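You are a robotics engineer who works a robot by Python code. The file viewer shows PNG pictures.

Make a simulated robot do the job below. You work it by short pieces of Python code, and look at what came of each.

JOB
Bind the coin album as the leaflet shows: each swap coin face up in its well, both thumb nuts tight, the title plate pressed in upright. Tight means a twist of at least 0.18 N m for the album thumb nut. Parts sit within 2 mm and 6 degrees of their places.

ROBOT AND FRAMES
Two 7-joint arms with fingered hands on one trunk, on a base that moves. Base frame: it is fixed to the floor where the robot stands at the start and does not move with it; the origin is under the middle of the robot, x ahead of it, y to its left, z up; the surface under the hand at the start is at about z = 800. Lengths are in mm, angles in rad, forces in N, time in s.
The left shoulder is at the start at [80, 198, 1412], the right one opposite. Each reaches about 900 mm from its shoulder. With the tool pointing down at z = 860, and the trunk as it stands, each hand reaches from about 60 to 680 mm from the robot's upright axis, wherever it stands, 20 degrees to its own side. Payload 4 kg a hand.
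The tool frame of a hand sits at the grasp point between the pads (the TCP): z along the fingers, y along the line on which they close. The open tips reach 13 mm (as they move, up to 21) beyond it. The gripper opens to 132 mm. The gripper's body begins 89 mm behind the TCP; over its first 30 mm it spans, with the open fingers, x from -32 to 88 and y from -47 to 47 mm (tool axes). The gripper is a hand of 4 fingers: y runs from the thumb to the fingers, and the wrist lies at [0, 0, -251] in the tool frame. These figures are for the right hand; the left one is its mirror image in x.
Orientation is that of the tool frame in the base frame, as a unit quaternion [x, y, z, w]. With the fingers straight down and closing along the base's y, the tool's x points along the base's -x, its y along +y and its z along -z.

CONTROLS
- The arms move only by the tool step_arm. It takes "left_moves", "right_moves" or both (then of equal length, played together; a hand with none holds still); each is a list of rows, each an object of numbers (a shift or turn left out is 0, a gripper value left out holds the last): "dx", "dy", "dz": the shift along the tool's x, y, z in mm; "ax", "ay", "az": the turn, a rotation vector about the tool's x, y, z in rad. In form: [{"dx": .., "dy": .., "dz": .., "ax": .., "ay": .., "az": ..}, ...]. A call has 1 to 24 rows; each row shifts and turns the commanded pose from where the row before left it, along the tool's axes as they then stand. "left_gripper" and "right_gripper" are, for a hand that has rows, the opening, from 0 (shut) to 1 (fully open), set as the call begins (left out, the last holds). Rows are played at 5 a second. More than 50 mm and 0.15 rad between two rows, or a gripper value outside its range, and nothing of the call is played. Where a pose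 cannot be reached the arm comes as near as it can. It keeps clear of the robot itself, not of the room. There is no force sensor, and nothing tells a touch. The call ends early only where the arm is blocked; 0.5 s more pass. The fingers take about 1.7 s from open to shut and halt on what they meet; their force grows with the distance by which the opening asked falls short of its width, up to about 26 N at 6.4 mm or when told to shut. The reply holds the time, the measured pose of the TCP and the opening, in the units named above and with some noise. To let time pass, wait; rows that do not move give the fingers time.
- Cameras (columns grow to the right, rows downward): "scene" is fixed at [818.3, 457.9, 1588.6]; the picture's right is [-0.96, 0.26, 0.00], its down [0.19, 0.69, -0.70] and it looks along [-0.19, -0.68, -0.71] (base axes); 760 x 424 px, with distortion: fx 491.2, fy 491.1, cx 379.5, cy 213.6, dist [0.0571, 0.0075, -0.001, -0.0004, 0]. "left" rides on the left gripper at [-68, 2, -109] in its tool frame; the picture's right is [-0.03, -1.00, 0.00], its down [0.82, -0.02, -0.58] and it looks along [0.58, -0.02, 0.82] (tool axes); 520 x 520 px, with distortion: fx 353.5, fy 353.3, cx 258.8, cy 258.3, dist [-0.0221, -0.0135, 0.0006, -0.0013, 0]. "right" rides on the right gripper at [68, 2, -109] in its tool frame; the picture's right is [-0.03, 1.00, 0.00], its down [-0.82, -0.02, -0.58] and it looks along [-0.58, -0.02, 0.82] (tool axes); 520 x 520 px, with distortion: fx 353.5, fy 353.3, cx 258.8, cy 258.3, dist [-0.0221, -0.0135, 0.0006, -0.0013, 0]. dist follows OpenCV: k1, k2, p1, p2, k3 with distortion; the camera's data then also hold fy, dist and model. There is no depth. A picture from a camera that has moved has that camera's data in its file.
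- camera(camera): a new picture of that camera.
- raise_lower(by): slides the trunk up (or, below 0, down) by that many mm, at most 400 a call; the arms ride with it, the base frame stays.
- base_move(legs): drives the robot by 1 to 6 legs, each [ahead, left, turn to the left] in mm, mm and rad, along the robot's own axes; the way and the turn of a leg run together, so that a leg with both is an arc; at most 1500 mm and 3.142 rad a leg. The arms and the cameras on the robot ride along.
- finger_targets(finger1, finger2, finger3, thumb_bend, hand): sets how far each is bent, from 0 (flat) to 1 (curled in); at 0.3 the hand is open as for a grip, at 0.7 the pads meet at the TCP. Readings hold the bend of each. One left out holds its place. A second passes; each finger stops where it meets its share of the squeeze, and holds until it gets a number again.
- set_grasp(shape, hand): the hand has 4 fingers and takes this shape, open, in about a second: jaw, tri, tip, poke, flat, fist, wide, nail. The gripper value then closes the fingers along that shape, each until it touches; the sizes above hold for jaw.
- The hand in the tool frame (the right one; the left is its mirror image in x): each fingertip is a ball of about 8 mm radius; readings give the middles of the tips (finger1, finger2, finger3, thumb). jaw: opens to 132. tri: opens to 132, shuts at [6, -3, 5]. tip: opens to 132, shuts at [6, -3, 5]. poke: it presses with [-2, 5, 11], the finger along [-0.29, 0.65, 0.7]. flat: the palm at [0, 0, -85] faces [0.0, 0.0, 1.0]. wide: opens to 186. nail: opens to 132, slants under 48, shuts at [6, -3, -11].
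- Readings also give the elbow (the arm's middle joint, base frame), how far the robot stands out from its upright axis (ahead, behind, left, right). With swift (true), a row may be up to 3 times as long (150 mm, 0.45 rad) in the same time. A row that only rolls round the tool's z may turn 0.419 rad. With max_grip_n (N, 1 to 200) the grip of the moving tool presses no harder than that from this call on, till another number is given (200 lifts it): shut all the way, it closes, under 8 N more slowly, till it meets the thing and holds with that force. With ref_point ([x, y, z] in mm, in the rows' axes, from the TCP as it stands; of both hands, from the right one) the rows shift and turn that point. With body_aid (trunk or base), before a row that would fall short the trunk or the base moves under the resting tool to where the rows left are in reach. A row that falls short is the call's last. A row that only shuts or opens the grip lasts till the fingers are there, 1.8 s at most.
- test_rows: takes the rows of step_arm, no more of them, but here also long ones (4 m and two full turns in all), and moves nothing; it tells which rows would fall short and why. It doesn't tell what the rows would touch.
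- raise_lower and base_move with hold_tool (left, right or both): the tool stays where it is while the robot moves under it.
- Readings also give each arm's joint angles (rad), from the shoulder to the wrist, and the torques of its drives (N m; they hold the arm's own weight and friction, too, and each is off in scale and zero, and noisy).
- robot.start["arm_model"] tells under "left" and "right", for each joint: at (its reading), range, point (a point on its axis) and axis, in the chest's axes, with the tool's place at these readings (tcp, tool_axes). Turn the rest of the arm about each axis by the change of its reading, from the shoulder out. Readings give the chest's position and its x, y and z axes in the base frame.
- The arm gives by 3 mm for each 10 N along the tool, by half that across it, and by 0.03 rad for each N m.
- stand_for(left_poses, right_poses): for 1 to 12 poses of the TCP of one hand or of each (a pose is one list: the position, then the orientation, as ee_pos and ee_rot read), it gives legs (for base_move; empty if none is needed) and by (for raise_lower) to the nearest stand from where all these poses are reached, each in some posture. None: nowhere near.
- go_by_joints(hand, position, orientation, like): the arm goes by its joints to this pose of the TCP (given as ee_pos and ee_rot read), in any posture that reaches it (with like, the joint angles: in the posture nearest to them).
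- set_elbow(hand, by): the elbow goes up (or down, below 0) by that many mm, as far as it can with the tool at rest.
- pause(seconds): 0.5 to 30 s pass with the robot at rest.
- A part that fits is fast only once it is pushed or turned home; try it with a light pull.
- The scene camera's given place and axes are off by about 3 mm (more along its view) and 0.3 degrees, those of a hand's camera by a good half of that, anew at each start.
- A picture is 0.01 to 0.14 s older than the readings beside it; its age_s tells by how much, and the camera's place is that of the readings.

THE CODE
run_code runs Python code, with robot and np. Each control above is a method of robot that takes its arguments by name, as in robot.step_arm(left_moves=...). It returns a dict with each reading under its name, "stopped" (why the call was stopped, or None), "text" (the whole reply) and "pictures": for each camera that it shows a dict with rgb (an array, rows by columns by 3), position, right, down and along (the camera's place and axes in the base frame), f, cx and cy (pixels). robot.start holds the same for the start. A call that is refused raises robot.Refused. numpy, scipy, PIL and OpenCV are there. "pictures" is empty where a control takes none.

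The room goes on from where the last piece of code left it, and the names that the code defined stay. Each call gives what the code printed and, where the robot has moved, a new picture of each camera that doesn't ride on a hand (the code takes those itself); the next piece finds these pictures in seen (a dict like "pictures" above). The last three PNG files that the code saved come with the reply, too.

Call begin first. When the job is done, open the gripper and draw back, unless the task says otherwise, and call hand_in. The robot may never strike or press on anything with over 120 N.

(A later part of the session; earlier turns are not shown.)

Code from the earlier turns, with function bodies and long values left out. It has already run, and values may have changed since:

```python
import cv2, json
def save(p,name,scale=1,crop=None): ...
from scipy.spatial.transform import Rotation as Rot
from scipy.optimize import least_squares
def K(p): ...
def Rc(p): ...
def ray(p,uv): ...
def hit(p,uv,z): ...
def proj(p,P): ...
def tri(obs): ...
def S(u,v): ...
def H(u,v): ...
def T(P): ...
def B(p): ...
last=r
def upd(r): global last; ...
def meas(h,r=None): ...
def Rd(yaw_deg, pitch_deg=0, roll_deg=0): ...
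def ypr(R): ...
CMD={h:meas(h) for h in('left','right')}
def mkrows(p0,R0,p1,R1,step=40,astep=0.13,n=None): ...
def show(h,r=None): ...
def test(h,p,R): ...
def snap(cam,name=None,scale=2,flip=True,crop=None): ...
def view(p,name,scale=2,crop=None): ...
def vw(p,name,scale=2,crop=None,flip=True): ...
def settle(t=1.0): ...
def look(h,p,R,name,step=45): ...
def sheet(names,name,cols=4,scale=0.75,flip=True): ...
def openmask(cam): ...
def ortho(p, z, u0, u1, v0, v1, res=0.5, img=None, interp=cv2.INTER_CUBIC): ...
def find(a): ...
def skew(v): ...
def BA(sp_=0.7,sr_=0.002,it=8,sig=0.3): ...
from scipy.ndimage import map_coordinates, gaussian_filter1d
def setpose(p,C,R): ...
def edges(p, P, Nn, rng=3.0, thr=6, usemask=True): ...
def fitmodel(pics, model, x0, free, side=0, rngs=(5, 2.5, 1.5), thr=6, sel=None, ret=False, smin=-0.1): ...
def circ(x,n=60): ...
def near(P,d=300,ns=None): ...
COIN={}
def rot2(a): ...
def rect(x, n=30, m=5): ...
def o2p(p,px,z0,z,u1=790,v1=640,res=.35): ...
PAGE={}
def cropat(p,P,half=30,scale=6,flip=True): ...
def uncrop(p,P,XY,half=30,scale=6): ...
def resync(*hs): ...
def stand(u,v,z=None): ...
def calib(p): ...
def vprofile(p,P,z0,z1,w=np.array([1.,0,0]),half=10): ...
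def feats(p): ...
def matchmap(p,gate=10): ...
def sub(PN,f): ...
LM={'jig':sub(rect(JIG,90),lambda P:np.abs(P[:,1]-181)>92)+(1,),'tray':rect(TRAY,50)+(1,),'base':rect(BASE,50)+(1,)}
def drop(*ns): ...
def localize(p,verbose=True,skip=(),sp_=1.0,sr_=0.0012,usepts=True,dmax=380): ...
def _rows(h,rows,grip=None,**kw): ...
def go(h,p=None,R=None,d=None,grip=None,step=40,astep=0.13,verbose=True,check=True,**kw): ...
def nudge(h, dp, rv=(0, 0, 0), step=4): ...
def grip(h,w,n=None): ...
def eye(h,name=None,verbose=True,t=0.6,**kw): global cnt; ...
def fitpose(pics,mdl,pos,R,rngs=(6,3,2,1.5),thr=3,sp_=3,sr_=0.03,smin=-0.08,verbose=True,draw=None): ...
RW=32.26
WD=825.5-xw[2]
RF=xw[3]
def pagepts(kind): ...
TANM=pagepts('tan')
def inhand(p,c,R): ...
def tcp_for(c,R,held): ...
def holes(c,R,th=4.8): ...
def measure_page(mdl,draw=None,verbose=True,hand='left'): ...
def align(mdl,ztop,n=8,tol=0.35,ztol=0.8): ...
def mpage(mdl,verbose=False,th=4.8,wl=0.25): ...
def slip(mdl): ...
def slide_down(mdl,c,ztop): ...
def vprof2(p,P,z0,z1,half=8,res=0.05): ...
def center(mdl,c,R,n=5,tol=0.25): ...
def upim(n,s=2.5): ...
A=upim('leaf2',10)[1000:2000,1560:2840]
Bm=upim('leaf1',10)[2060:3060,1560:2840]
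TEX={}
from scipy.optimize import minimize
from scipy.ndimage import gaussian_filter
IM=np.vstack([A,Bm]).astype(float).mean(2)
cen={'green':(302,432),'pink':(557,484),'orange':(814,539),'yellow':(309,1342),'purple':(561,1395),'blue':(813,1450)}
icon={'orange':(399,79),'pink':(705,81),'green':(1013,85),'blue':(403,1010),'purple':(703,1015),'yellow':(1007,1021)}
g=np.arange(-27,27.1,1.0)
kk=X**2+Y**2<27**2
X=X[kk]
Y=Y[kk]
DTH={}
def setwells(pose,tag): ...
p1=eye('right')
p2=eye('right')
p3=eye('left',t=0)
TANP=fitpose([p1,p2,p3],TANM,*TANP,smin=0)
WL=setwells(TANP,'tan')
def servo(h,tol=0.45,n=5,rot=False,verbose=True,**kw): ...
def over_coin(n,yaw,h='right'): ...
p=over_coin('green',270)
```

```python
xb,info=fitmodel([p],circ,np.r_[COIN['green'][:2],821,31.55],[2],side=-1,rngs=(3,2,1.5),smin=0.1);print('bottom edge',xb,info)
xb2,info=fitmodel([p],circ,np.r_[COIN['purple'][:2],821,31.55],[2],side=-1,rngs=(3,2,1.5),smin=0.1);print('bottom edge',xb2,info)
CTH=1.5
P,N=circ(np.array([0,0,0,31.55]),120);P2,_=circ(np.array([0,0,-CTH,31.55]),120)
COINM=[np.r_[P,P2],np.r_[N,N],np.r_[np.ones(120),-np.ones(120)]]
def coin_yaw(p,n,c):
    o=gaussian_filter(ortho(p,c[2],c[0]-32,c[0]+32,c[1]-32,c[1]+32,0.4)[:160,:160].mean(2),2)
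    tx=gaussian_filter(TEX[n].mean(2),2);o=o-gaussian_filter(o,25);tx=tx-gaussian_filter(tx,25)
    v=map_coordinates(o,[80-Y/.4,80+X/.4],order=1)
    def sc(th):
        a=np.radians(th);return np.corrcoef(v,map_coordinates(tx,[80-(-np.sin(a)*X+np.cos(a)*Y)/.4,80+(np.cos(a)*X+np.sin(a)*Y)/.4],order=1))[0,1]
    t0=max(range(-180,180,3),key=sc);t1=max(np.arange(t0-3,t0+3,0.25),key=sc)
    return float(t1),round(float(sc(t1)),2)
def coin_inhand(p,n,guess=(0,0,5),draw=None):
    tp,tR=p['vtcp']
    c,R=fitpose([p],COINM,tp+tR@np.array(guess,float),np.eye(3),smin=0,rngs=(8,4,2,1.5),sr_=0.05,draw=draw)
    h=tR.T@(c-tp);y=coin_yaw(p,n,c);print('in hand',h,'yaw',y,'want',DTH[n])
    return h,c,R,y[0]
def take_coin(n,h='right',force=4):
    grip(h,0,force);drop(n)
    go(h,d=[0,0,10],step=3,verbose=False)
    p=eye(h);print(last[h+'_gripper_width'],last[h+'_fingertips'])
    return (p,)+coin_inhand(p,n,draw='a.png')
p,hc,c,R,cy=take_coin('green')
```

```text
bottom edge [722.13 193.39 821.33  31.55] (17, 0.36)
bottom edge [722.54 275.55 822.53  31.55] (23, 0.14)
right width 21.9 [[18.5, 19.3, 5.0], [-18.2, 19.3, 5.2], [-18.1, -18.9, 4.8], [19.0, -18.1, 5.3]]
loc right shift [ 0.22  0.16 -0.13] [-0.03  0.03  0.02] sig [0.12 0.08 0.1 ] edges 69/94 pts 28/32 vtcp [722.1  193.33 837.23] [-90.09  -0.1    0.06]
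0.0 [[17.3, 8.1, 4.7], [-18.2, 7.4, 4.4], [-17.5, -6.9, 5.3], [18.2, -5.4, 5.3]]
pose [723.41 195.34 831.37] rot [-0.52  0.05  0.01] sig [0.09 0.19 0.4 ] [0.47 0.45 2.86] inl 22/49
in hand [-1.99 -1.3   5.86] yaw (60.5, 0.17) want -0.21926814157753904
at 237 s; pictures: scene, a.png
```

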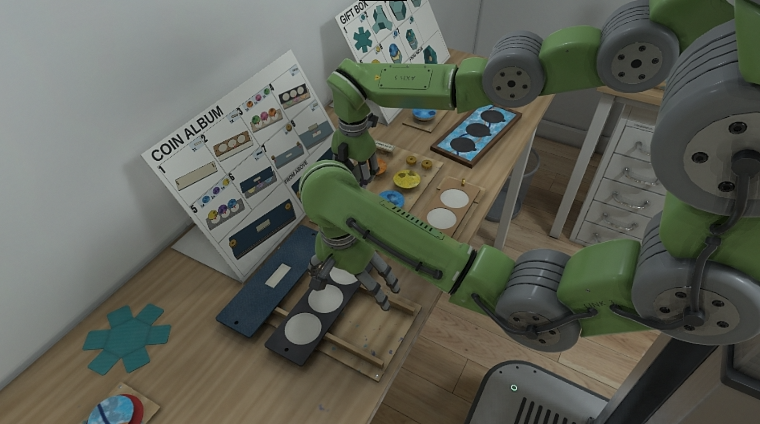

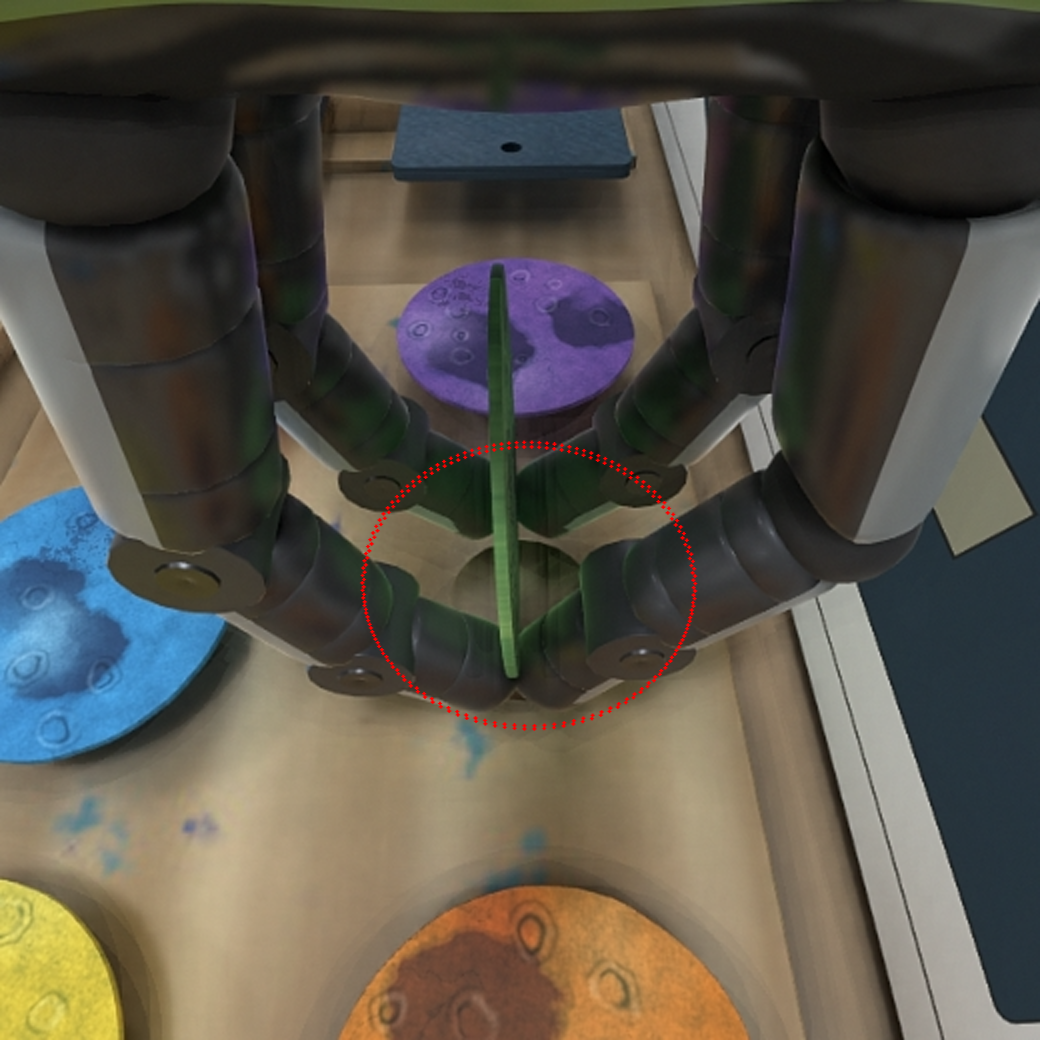

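```python
go('left',[600,400,920],Rd(-60,10))
go('left',[630,330,890],Rd(-57,18),step=25)
q=eye('left'); p=eye('right',t=0)
vw(q,'a.png'); save(cropat(q,[722,193,850],70,7),'b.png')
print(last['right_fingertips'])
```

```text
left pos [598.42 401.12 918.5 ] ypr [-60.03   9.8    0.06] err [-1.58  1.12 -1.5 ] [ 0.2   0.04 -0.02] w 131.6 stopped None
left pos [631.14 330.25 888.3 ] ypr [-56.74  17.98  -0.11] err [ 1.14  0.25 -1.7 ] [-0.04  0.09  0.23] w 131.6 stopped None
loc left shift [-0.19  1.05 -0.38] [ 0.05 -0.09  0.03] sig [0.11 0.07 0.11] edges 196/233 pts 163/174 vtcp [631.16 330.28 887.73] [-56.84  18.09  -0.14]
loc right shift [ 0.29  0.03 -0.27] [0.02 0.06 0.01] sig [0.12 0.08 0.1 ] edges 66/98 pts 30/35 vtcp [722.01 193.15 837.27] [-90.1   -0.16   0.03]
[[17.3, 8.1, 4.7], [-17.8, 8.9, 5.3], [-17.5, -6.9, 5.3], [18.2, -5.4, 5.3]]
at 240 s; pictures: scene, a.png, b.png
```

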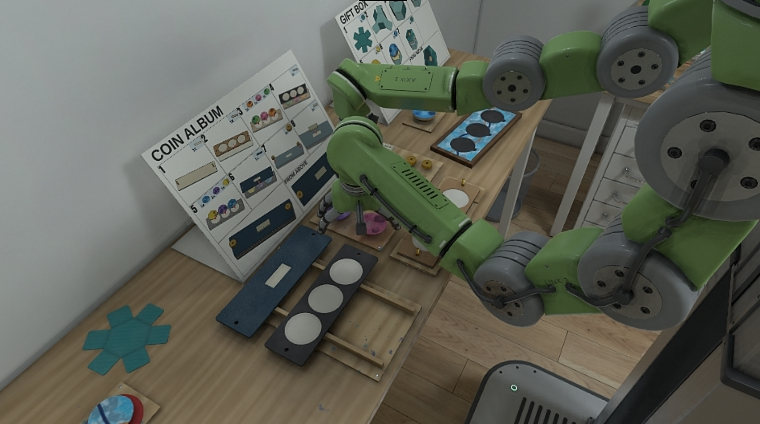

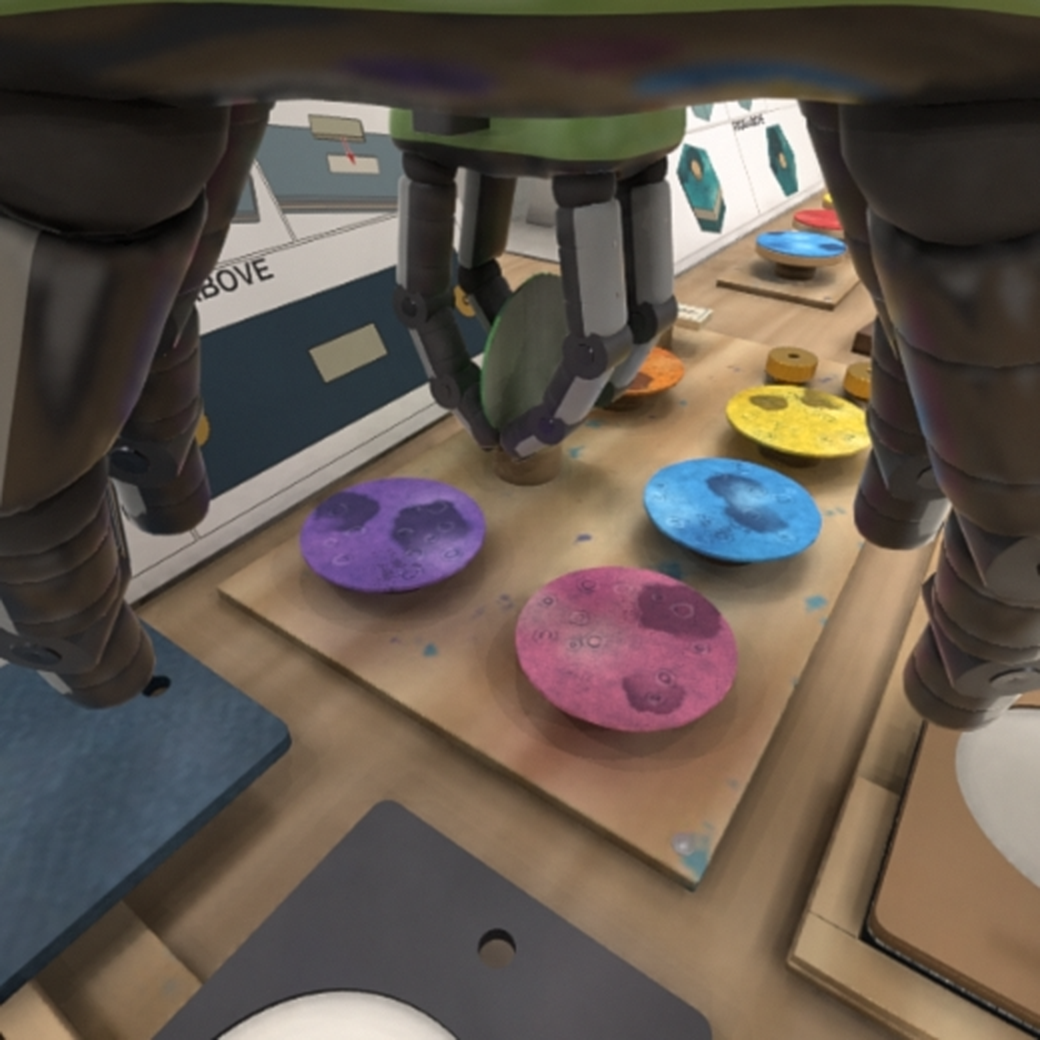

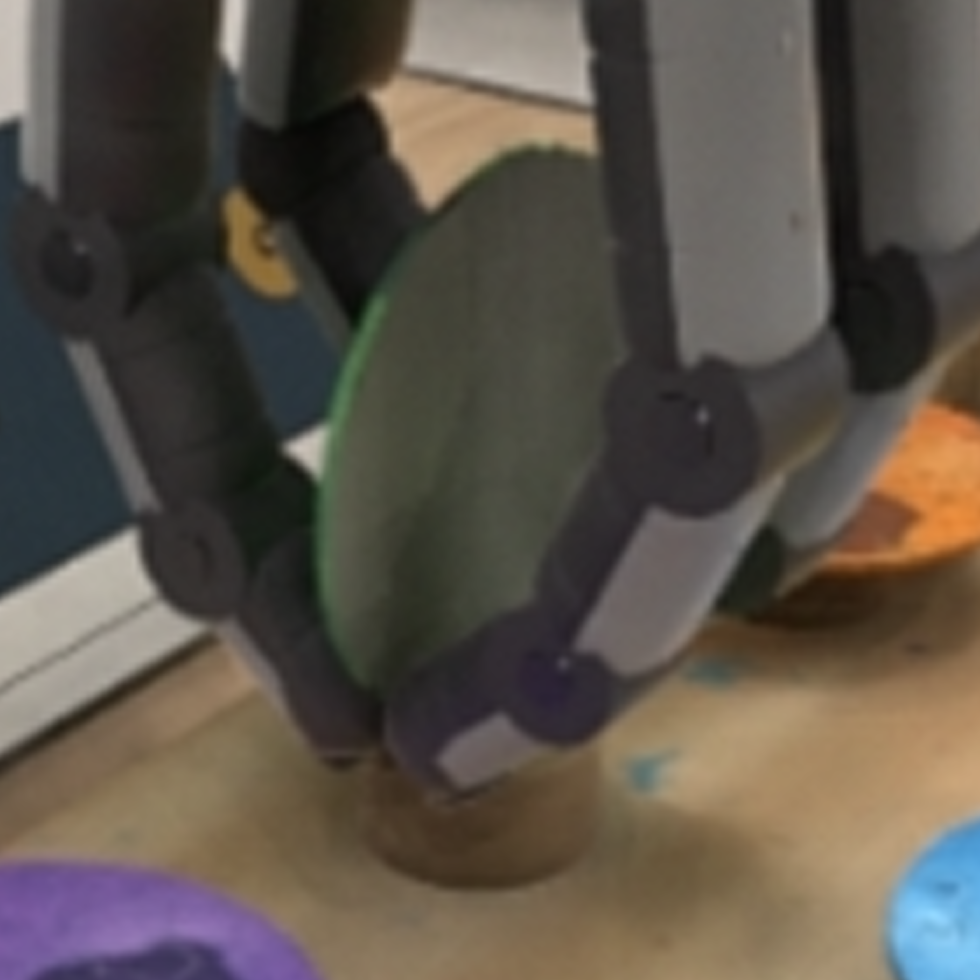

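```python
go('left',[600,400,920],Rd(-70,10),step=25)
go('left',[530,400,885],Rd(-90,20),step=25)
go('right',d=[0,0,12],step=3)
go('right',[541,252.3,849],step=5)
p=eye('right');q=eye('left',t=0)
print(last['right_fingertips'],last['right_joint angles'])
vw(p,'a.png',1.5);vw(q,'b.png',2)
```

```text
left pos [601.93 399.64 917.4 ] ypr [-70.32  10.    -0.17] err [ 1.93 -0.36 -2.6 ] [-0.05  0.16 -0.35] w 131.6 stopped None
left pos [529.4  401.04 885.  ] ypr [-89.98  20.22   0.18] err [-0.6   1.04  0.  ] [-0.22 -0.16  0.08] w 131.6 stopped None
right pos [720.04 192.42 849.5 ] ypr [-90.1   -0.06   0.15] err [-2.09 -0.96  0.6 ] [ 0.06 -0.15 -0.1 ] w 0.0 stopped None
right pos [543.14 251.94 850.  ] ypr [-90.1   -0.06   0.15] err [ 2.14 -0.36  1.  ] [ 0.06 -0.15 -0.1 ] w 0.0 stopped None
loc right shift [-0.13 -0.17 -0.42] [-0.09  0.01 -0.01] sig [0.13 0.1  0.07] edges 135/196 pts 27/29 vtcp [542.84 250.96 849.41] [-90.06   0.02   0.02]
loc left shift [ 0.7   0.08 -1.43] [ 0.04 -0.13  0.08] sig [0.17 0.1  0.17] edges 199/234 pts 66/69 vtcp [530.8  399.75 883.67] [-90.    20.24   0.34]
[[18.5, 9.1, 4.8], [-18.2, 8.7, 5.1], [-18.3, -5.7, 5.0], [18.2, -5.4, 5.3]] [-0.396, -0.291, 0.969, 1.012, 2.436, 2.08, -0.314]
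at 254 s; pictures: scene, a.png, b.png
```

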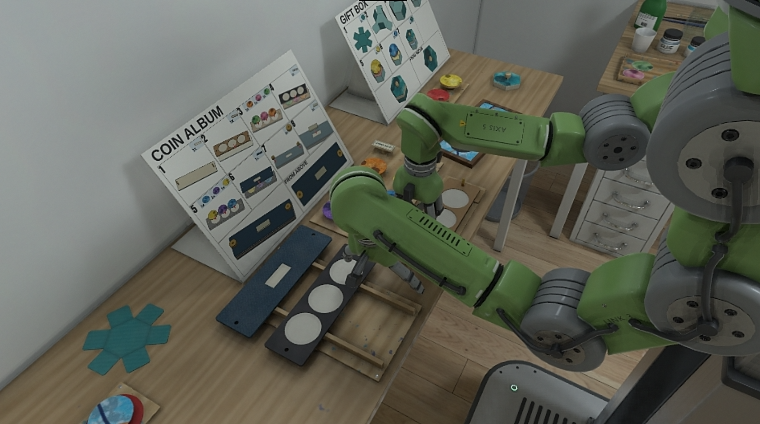

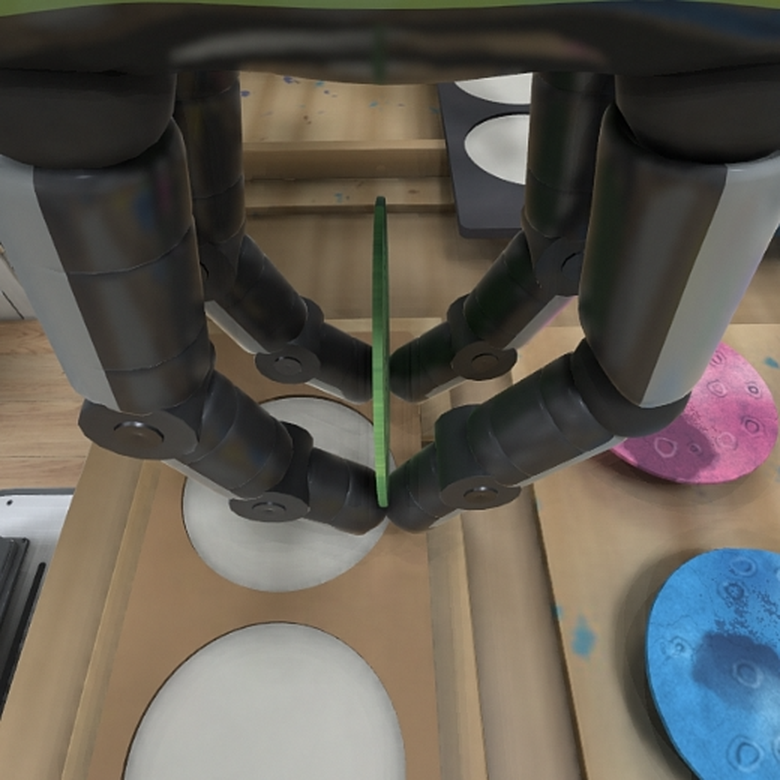

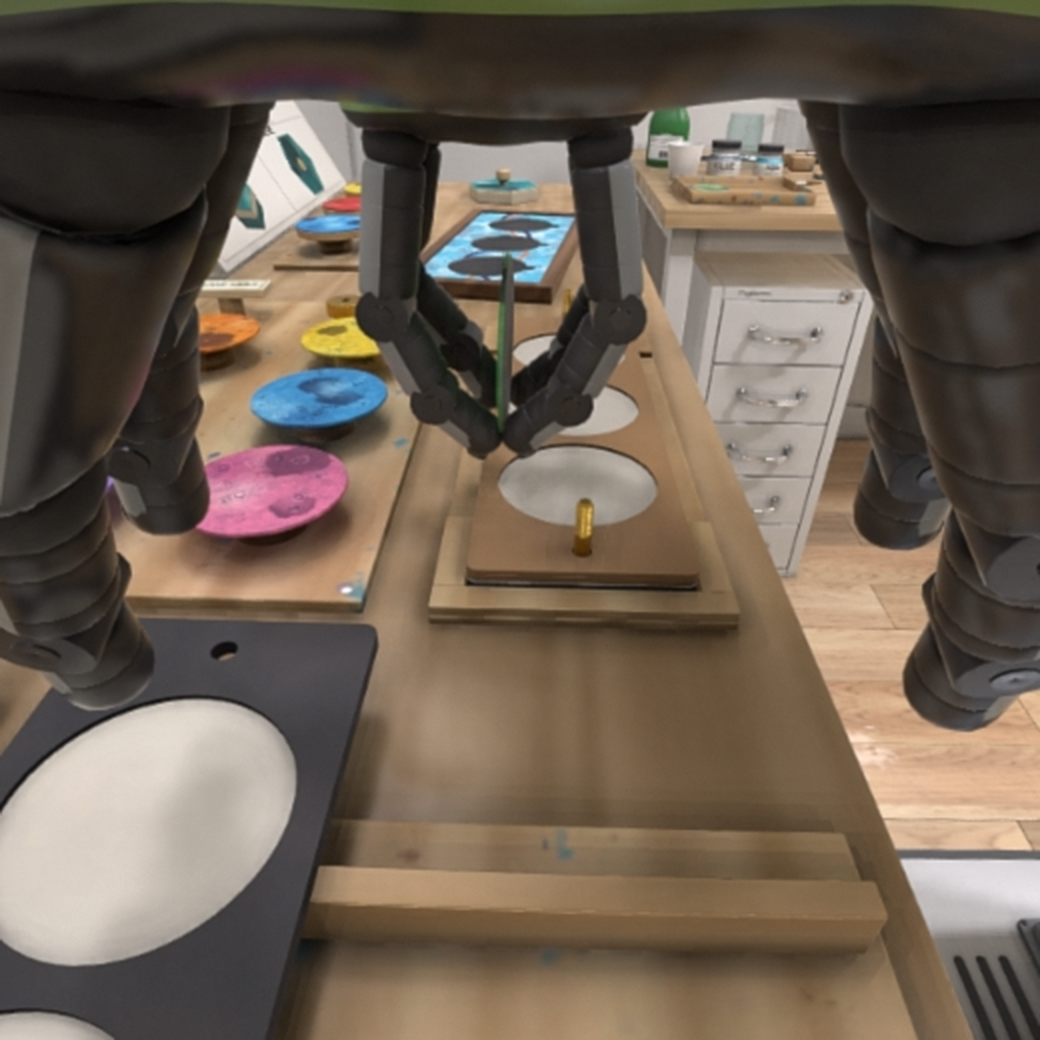

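```python
def Rtilt(deg,yaw=270): return Rot.from_rotvec([0,-np.radians(deg),0]).as_matrix()@Rd(yaw)
go('right',[535.5,252.3,840],Rtilt(12),step=3,astep=0.03)
servo('right',tol=0.8)
go('right',[535.5,252.3,827.2],step=3)
servo('right',tol=0.6)
def both(name,P=(525,252,835),half=90,sc=3):
    p=eye('right',verbose=False);q=eye('left',t=0,verbose=False)
    a=np.hstack([cv2.resize(p['rgb'][::-1,::-1],(int(2*half*sc),)*2,interpolation=cv2.INTER_CUBIC),cropat(q,P,half,sc)])
    if name: save(a,name)
    return a,p,q
a0,p,q=both(None)
grip('right',7)
a1,p,q=both(None)
save(np.vstack([a0,a1]),'a.png')
```

```text
right pos [537.37 249.7  839.6 ] ypr [-90.09   0.07  11.94] err [ 1.87 -2.6  -0.4 ] [-0.07  0.06 -0.09] w 0.0 stopped None
 servo 1 at [535.76 252.51 839.64] err [ 0.26  0.21 -0.36] [-0.16  0.13 -0.08]
right pos [536.57 252.26 828.2 ] ypr [-90.09   0.07  11.94] err [ 1.07 -0.04  1.  ] [-0.07  0.06 -0.09] w 0.0 stopped None
 servo 2 at [535.17 252.47 827.19] err [-0.33  0.17 -0.01] [-0.02  0.06 -0.1 ]
right width 6.2 [[17.6, 13.4, 4.9], [-18.6, 13.0, 5.1], [-18.2, -10.1, 6.0], [18.5, -9.2, 4.8]]
at 265 s; pictures: scene, a.png
```

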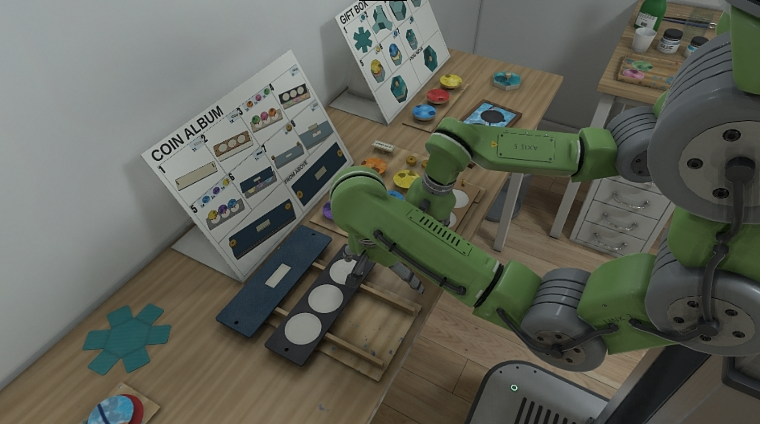

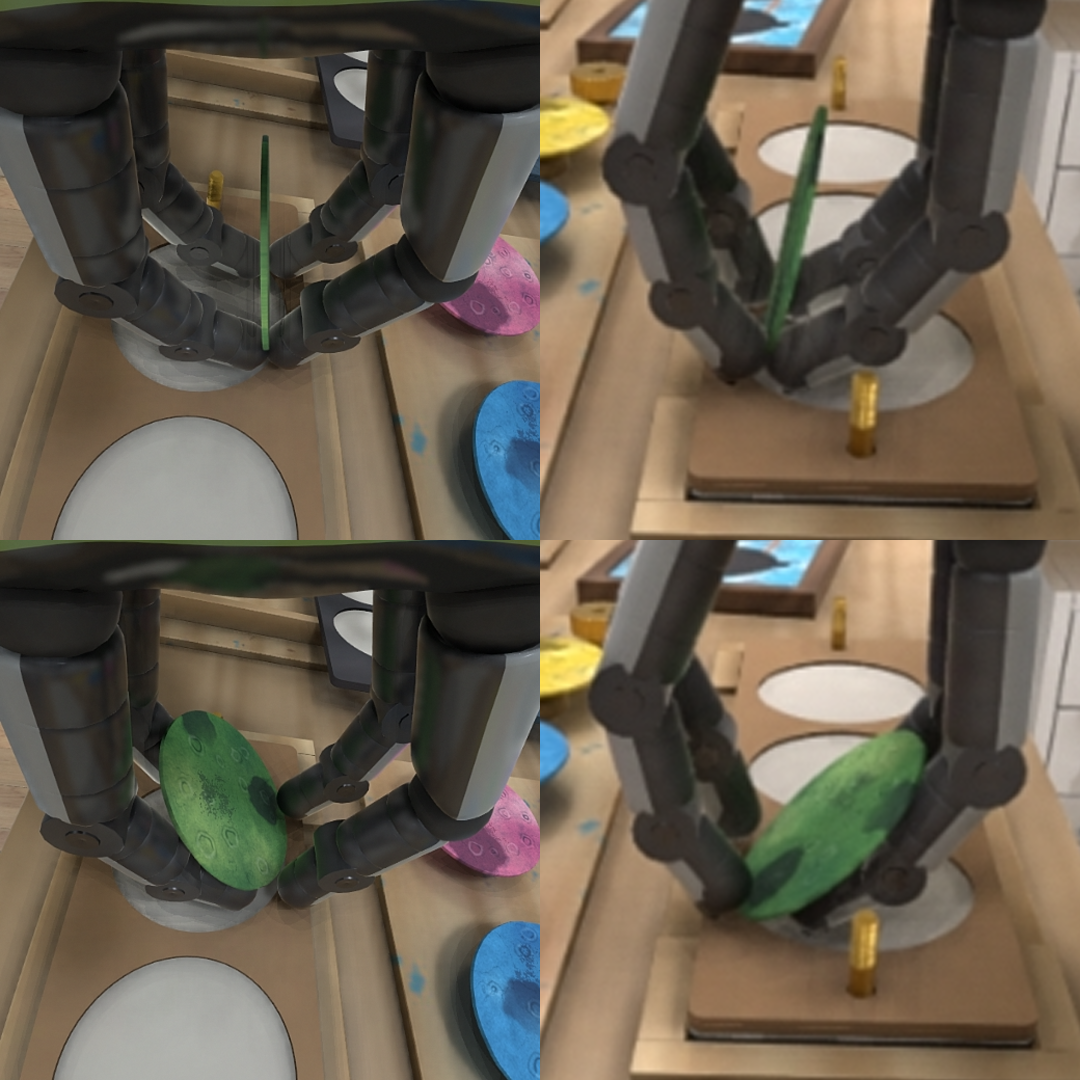

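```python
def tips(h,p):
    tp,tR=p['vtcp'];return np.array(last[h+'_fingertips'])@tR.T+tp
def disc_fit(pics,col,c0,n0,draw=None):
    # fit a disc to the outline of the colour blob
    pts=[]
    for p in pics:
        hsv=cv2.cvtColor(cv2.resize(p['rgb'],None,fx=2,fy=2,interpolation=cv2.INTER_CUBIC),cv2.COLOR_RGB2HSV)
        m=((np.abs((hsv[...,0].astype(int)-col+90)%180-90)<18)&(hsv[...,1]>75)&(hsv[...,2]>45)).astype(np.uint8)
        m=cv2.morphologyEx(m,cv2.MORPH_OPEN,np.ones((5,5),np.uint8))
        cs=cv2.findContours(m,cv2.RETR_EXTERNAL,cv2.CHAIN_APPROX_NONE)[0];uv=proj(p,c0)*2
        cn=max(cs,key=lambda k:cv2.contourArea(k)/(1+np.linalg.norm(k.mean((0,1))-uv)/50))
        pts.append(ray(p,(cn[::4,0]-.5)/2))
    def f(x):
        n=Rot.from_rotvec([x[3],x[4],0]).apply([0,0,1]);out=[]
        for p,d in zip(pics,pts):
            o=p['position'];t=((x[:3]-o)@n)/(d@n);out.append((np.linalg.norm(o+t[:,None]*d-x[:3],axis=1)-31.6)*np.abs(d@n)**.5)
        return np.concatenate(out)
    s=least_squares(f,np.r_[c0,n0],loss='cauchy',f_scale=1.0);s=least_squares(f,s.x,loss='cauchy',f_scale=0.3)
    n=Rot.from_rotvec([s.x[3],s.x[4],0]).apply([0,0,1]);dn=np.array([n[0]*n[2],n[1]*n[2],-(n[0]**2+n[1]**2)]);dn/=np.linalg.norm(dn)+1e-9
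    print('disc',s.x[:3],'tilt',round(np.degrees(np.arccos(n[2])),1),'low',s.x[:3]+31.5*dn,'high',s.x[:3]-31.5*dn,'res',np.median(np.abs(s.fun)).round(2))
    return s.x
xd=disc_fit([p,q],58,np.array([525,252,835.]),[0,0.75]);print(tips('right',p))
```

```text
disc [521.03 259.43 835.02] tilt 42.2 low [544.33 258.34 813.85] high [497.72 260.51 856.18] res 0.23
[[523.12 234.77 820.69]
 [523.6  270.97 820.47]
 [546.38 270.55 824.36]
 [545.21 233.86 825.45]]
at 265 s; pictures: none, as the robot has not moved
```

```python
ims=[]
for w,tilt,u,z in((18,8,531,828.5),(30,4,525.5,828.3),(42,0,520,827.6)):
    go('right',[u,252.3,z],Rtilt(tilt),grip=w/131.6,step=3,astep=0.04,verbose=False)
    a,p,q=both(None,half=75,sc=3);ims.append(a)
    xd=disc_fit([p,q],58,xd[:3],xd[3:]*0.8);print(tips('right',p).mean(0),last['right_gripper_width'])
save(np.vstack(ims),'a.png')
```

```text
disc [518.27 257.79 831.6 ] tilt 36.0 low [542.85 250.99 813.11] high [493.69 264.59 850.1 ] res 0.22
[528.51 251.85 823.56] 20.6
disc [516.52 255.48 828.71] tilt 29.8 low [543.26 249.8  813.05] high [489.78 261.16 844.36] res 0.2
[524.44 251.99 823.41] 30.6
disc [514.33 254.17 824.28] tilt 22.9 low [543.1  250.49 812.  ] high [485.55 257.86 836.55] res 0.16
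[519.13 252.52 822.93] 42.6
at 270 s; pictures: scene, a.png
```

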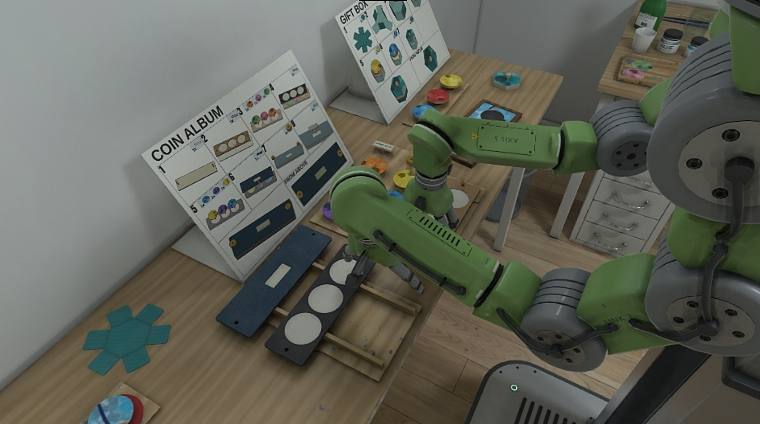

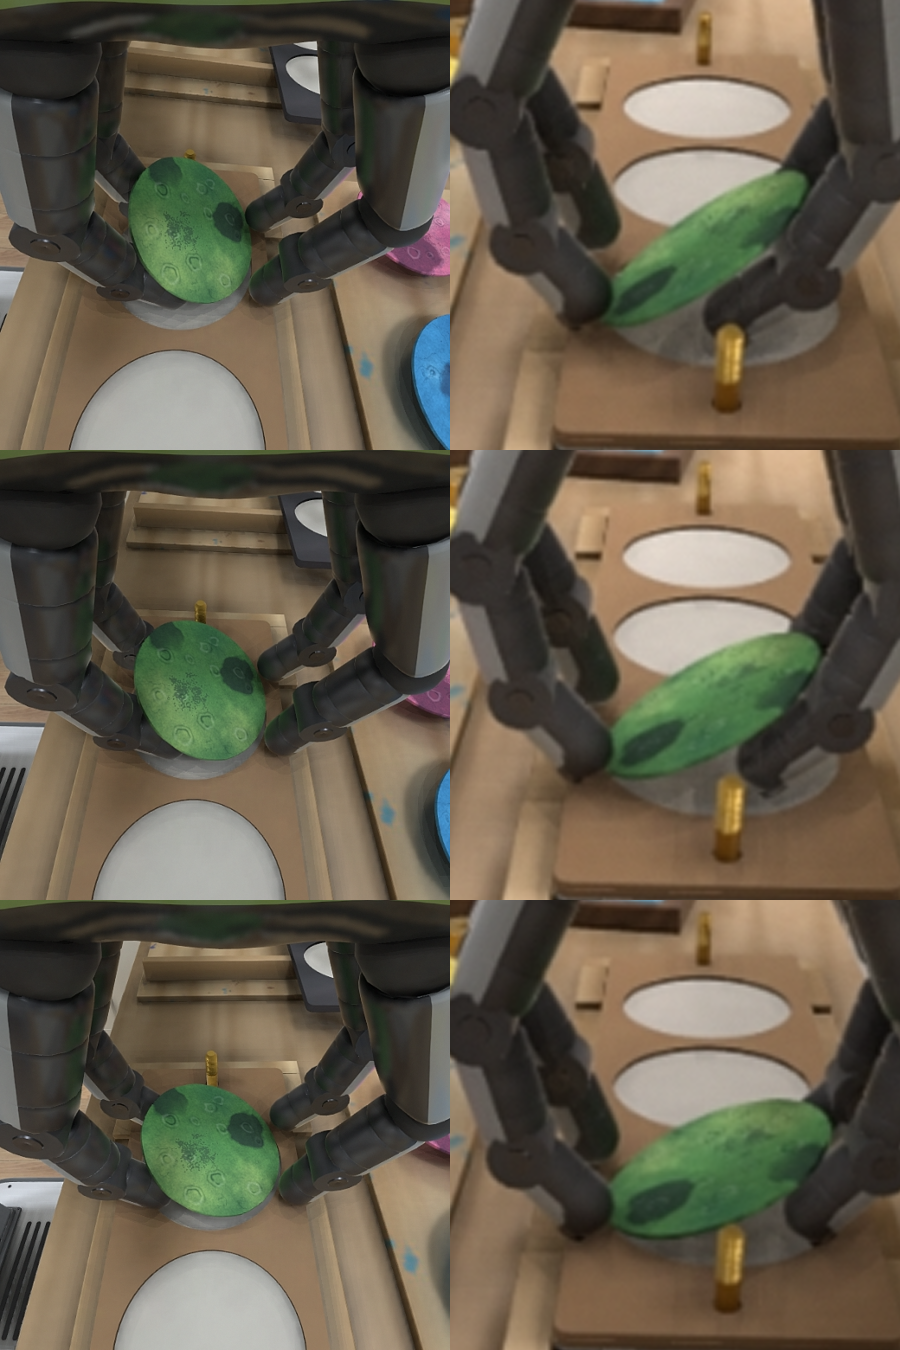

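```python
ims=[]
for w,tilt,u,z in((48,0,517.5,826.8),(52,0,515.5,826.5),(56,0,514,826.5),(62,0,513,826.5)):
    go('right',[u,252.3,z],Rtilt(tilt),grip=w/131.6,step=3,astep=0.04,verbose=False)
    a,p,q=both(None,half=75,sc=3,P=(515,252,825));ims.append(a)
    xd=disc_fit([p,q],58,xd[:3],xd[3:]*0.8);print(tips('right',p).mean(0),last['right_gripper_width'])
save(np.vstack([np.hstack(ims[:2]),np.hstack(ims[2:])]),'a.png')
```

```text
disc [513.69 253.58 822.27] tilt 19.1 low [542.7  246.92 811.96] high [484.68 260.24 832.58] res 0.18
[516.93 252.48 823.2 ] 48.3
disc [513.27 253.33 820.61] tilt 15.9 low [543.56 253.32 811.96] high [482.98 253.34 829.26] res 0.15
[515.04 252.18 823.4 ] 52.2
disc [512.48 252.11 812.38] tilt 0.7 low [489.78 230.28 811.97] high [535.18 273.95 812.79] res 0.18
[513.83 251.94 823.74] 56.6
disc [512.39 252.05 812.36] tilt 1.1 low [485.19 236.17 811.76] high [539.58 267.94 812.96] res 0.2
[513.14 251.57 823.29] 62.5
at 275 s; pictures: scene, a.png
```

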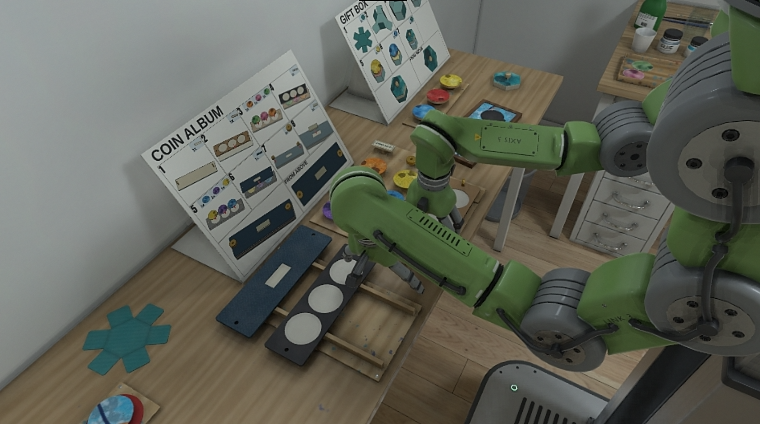

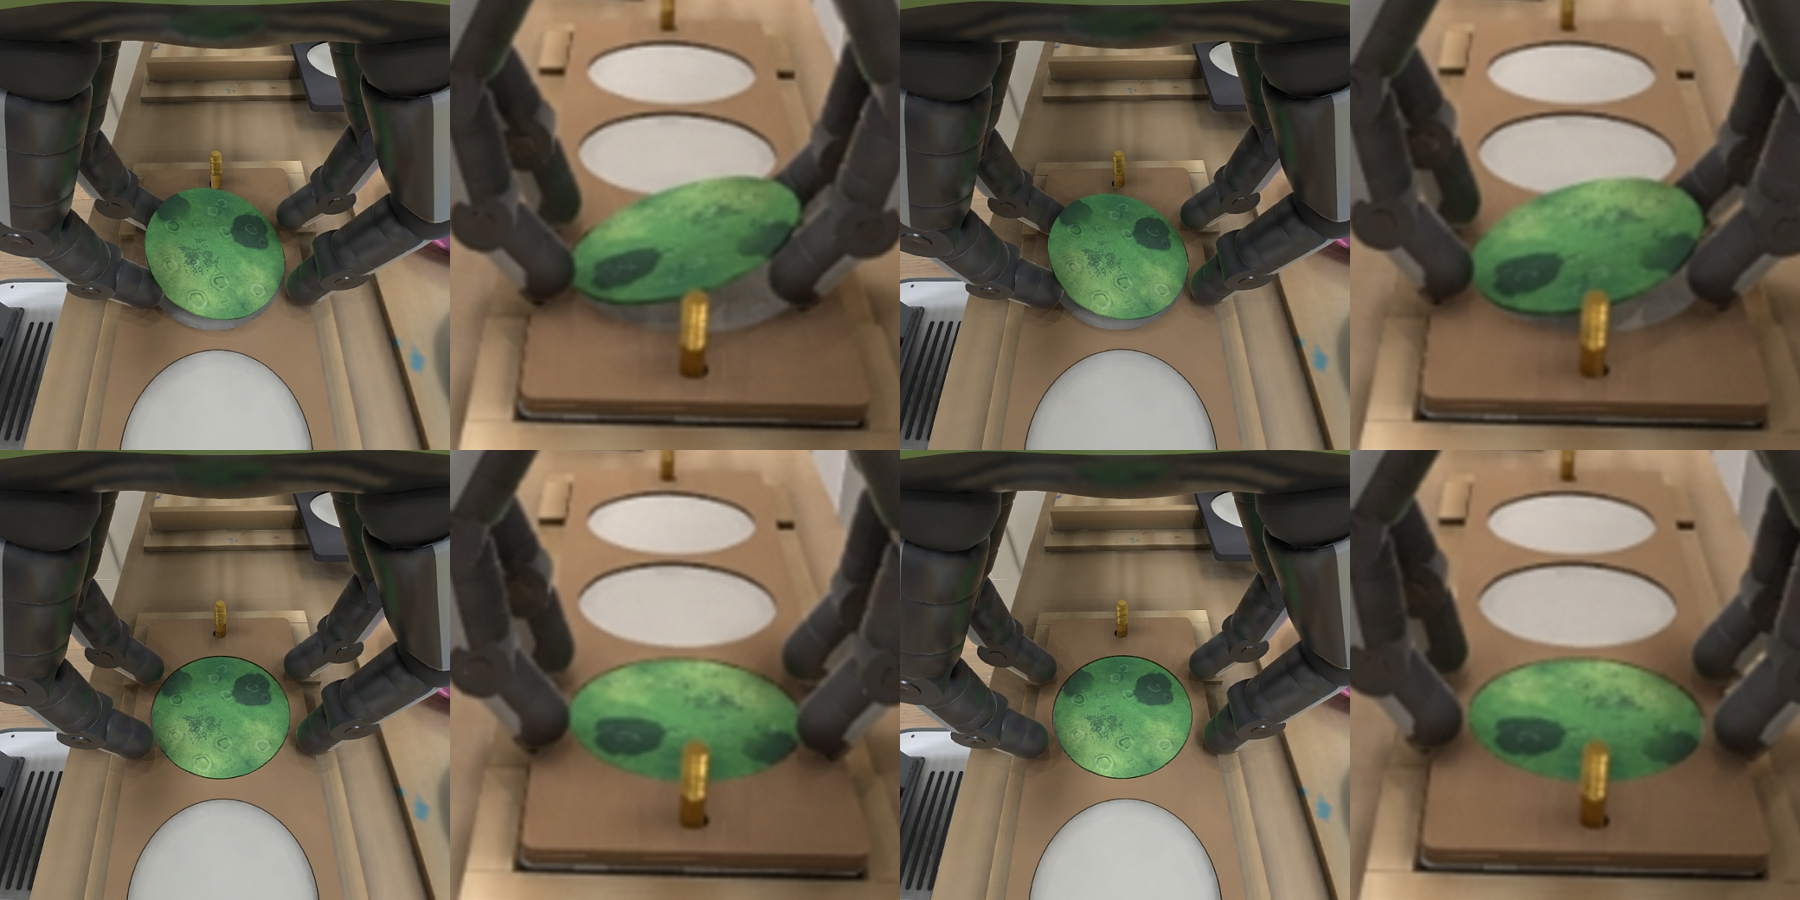

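```python
go('right',[513,252.3,880],step=8)
p=eye('right')
c,R=fitpose([p],[a[:120] for a in COINM[:2]]+[np.zeros(120)],np.array([512.4,252.1,812.4]),np.eye(3));print(coin_yaw(p,'green',c))
go('right',[530,262,900])
for w in(70,62,58,54,50):
    _rows('right',[dict(dx=0)],w/131.6);a=last['right_gripper_width'];settle(0.5);b=last['right_gripper_width'];settle(1.0)
    print(w,a,b,last['right_gripper_width'],last['right_fingertips'])
grip('right',54)
p=eye('right');q=eye('left',t=0)
tp,tR=p['vtcp']
def planeview(q,O,ex,ey,hx,hy,res=0.08):
    xs=np.arange(-hx,hx,res);ys=np.arange(-hy,hy,res)
    Q=O+xs[None,:,None]*ex+ys[:,None,None]*ey
    uv=proj(q,Q.reshape(-1,3)).reshape(len(ys),len(xs),2).astype(np.float32)
    return cv2.remap(q['rgb'],uv[...,0],uv[...,1],cv2.INTER_CUBIC)
a=planeview(q,tp+tR@[-18,0,-10],tR[:,1],tR[:,2],65,35)
a=np.clip(a.astype(float)*1.6,0,255).astype(np.uint8)
for s in(1,-1): cv2.circle(a,(int((65+s*35)/.08),int((35+15)/.08)),100,(255,0,0),1)
save(a,'a.png')
```

```text
right pos [510.98 252.99 878.4 ] ypr [-90.1   -0.02   0.26] err [-2.02  0.69 -1.6 ] [ 0.02 -0.26 -0.1 ] w 61.8 stopped None
loc right shift [ 0.26 -0.33 -0.54] [-0.02 -0.01  0.19] sig [0.21 0.14 0.16] edges 92/210 pts 10/12 vtcp [512.03 252.25 878.  ] [-89.9    0.     0.16]
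pose [512.43 251.4  814.41] rot [ 0.82  1.84 -0.  ] sig [0.06 0.11 0.36] [0.49 0.4  1.72] inl 94/119
(-8.25, 0.95)
right pos [528.95 261.73 898.9 ] ypr [-89.84   0.04   0.11] err [-1.05 -0.27 -1.1 ] [-0.04 -0.11  0.16] w 61.8 stopped None
70 68.7 69.0 69.0 [[17.7, 42.6, 5.2], [-17.0, 42.5, 5.4], [-17.9, -43.4, 4.7], [18.9, -43.0, 4.2]]
62 62.7 62.7 62.7 [[18.1, 39.5, 5.2], [-18.3, 39.1, 5.7], [-18.6, -39.7, 4.9], [18.9, -39.3, 4.5]]
58 58.1 58.7 58.7 [[18.2, 37.1, 5.2], [-17.8, 36.7, 5.0], [-17.9, -36.8, 5.8], [18.6, -37.1, 5.4]]
54 54.2 54.3 54.3 [[17.8, 35.2, 5.2], [-17.6, 35.4, 5.5], [-17.6, -34.8, 4.9], [19.0, -35.1, 5.1]]
50 48.4 49.7 49.7 [[17.9, 32.1, 5.3], [-18.5, 32.8, 4.7], [-18.3, -31.6, 4.9], [19.0, -32.8, 4.7]]
right width 53.5 [[17.7, 34.9, 5.2], [-18.0, 34.2, 4.9], [-17.7, -35.0, 5.9], [19.0, -34.5, 5.0]]
loc right shift [-0.15  0.36 -0.19] [-0.   -0.01  0.03] sig [0.2  0.16 0.14] edges 116/222 pts 38/41 vtcp [529.06 261.82 898.61] [-89.87  -0.01   0.13]
loc left shift [ 0.44  0.02 -1.87] [-0.01 -0.18  0.09] sig [0.2  0.15 0.23] edges 150/231 pts 60/66 vtcp [531.78 398.93 882.92] [-90.02  20.3    0.4 ]
at 292 s; pictures: scene, a.png
```

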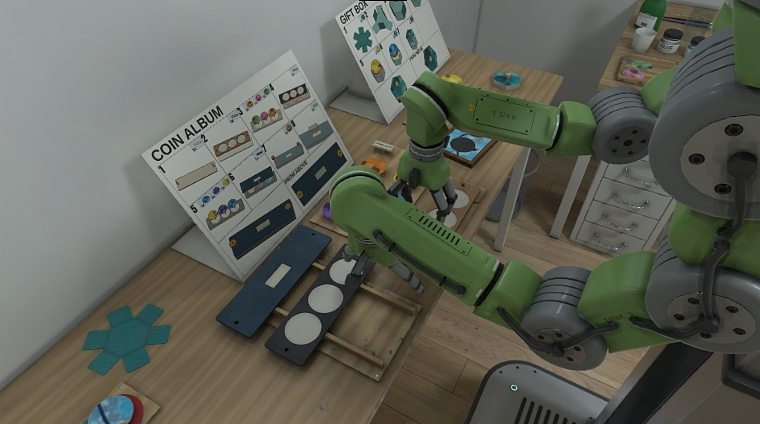

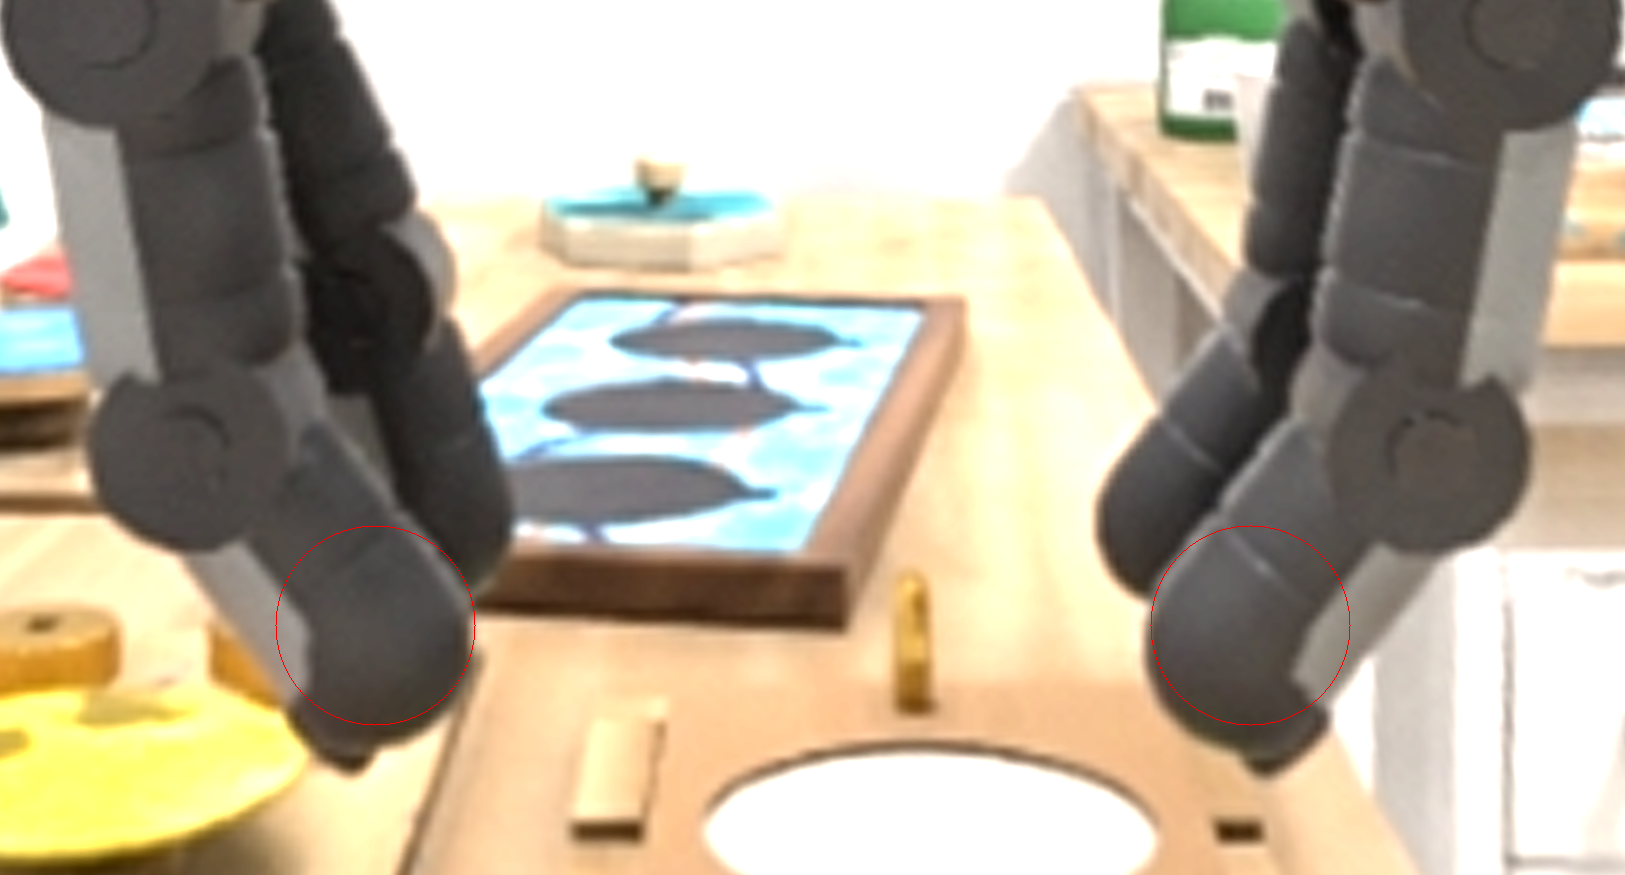

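```python
LM.pop('fL');LM.pop('wL')
# better landmarks for the black page
BLKM=pagepts('blk')
BLKP=fitpose(near([613,486,825],300),BLKM,PAGE['blk'][:3],rot2(np.radians(-0.13)),smin=0)
for s,k in((1,'L'),(0,'M'),(-1,'R')):
    w=BLKP[0]+BLKP[1]@[0,72*s,0];LM['blk'+k]=circ(np.r_[w,RW],20)+(-1,)
localize(q)
go('left',[560,470,900],Rd(-90,15),verbose=False)
def over_coin(n,yaw,h='right',z=822.6):
    x=COIN[n]
    go(h,[x[0],x[1],875],Rd(yaw),grip=61/131.6,verbose=False)
    go(h,[x[0],x[1],842],step=12,verbose=False);servo(h,tol=0.6)
    go(h,[x[0],x[1],832],step=4,verbose=False);servo(h,tol=0.6)
    go(h,[x[0],x[1],z],step=3,verbose=False);p=servo(h,tol=0.5)
    print(last[h+'_gripper_width'],last[h+'_fingertips'])
    return p
p=over_coin('pink',270)
HUE={'green':58,'pink':163,'orange':12,'yellow':27,'purple':133,'blue':104}
ims=[p['rgb'][::-1,::-1]]
grip('right',55);p=eye('right');ims.append(p['rgb'][::-1,::-1])
drop('pink')
grip('right',50);p=eye('right');ims.append(p['rgb'][::-1,::-1])
hc,c,R,cy=coin_inhand(p,'pink',guess=(0,0,0))
save(np.hstack(ims),'a.png',1.2)
```

```text
pose [613.01 485.86 825.65] rot [-0.01 -0.23 -0.13] sig [0.02 0.02 0.04] [0.03 0.07 0.01] inl 1718/1793
loc left shift [ 0.31  0.46 -1.14] [ 0.03 -0.09  0.11] sig [0.19 0.15 0.19] edges 114/177 pts 60/66 vtcp [531.57 399.43 883.57] [-89.96  20.25   0.3 ]
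 servo 0 at [632.58 275.96 842.21] err [0.09 0.21 0.21] [ 0.   -0.09  0.04]
 servo 0 at [631.94 275.58 831.87] err [-0.56 -0.17 -0.13] [-0.02 -0.08  0.02]
 servo 1 at [632.81 275.68 822.77] err [ 0.32 -0.07  0.17] [ 0.02 -0.15  0.02]
60.9 [[17.7, 38.1, 4.6], [-17.5, 38.4, 5.0], [-18.1, -37.6, 5.4], [18.8, -39.0, 4.3]]
right width 54.9 [[17.9, 35.3, 5.1], [-18.1, 35.3, 5.5], [-17.8, -34.5, 4.4], [18.9, -36.1, 5.2]]
loc right shift [0.25 0.17 0.6 ] [-0.03 -0.03 -0.09] sig [0.11 0.07 0.11] edges 91/120 pts 21/29 vtcp [632.72 275.7  822.67] [-89.99  -0.02   0.17]
right width 49.1 [[18.1, 33.6, 5.9], [-17.9, 32.9, 4.1], [-17.9, -33.6, 5.1], [19.7, -34.2, 6.2]]
loc right shift [0.45 0.21 0.76] [-0.06  0.   -0.08] sig [0.12 0.07 0.12] edges 71/84 pts 15/15 vtcp [632.89 275.71 822.79] [-89.98   0.02   0.14]
pose [632.53 277.15 823.16] rot [ 2.01 -0.13  0.09] sig [0.04 0.07 0.13] [0.21 0.22 2.86] inl 103/120
in hand [-1.44  0.35 -0.37] yaw (-0.5, 0.84) want -66.78414125345232
at 304 s; pictures: scene, a.png
```

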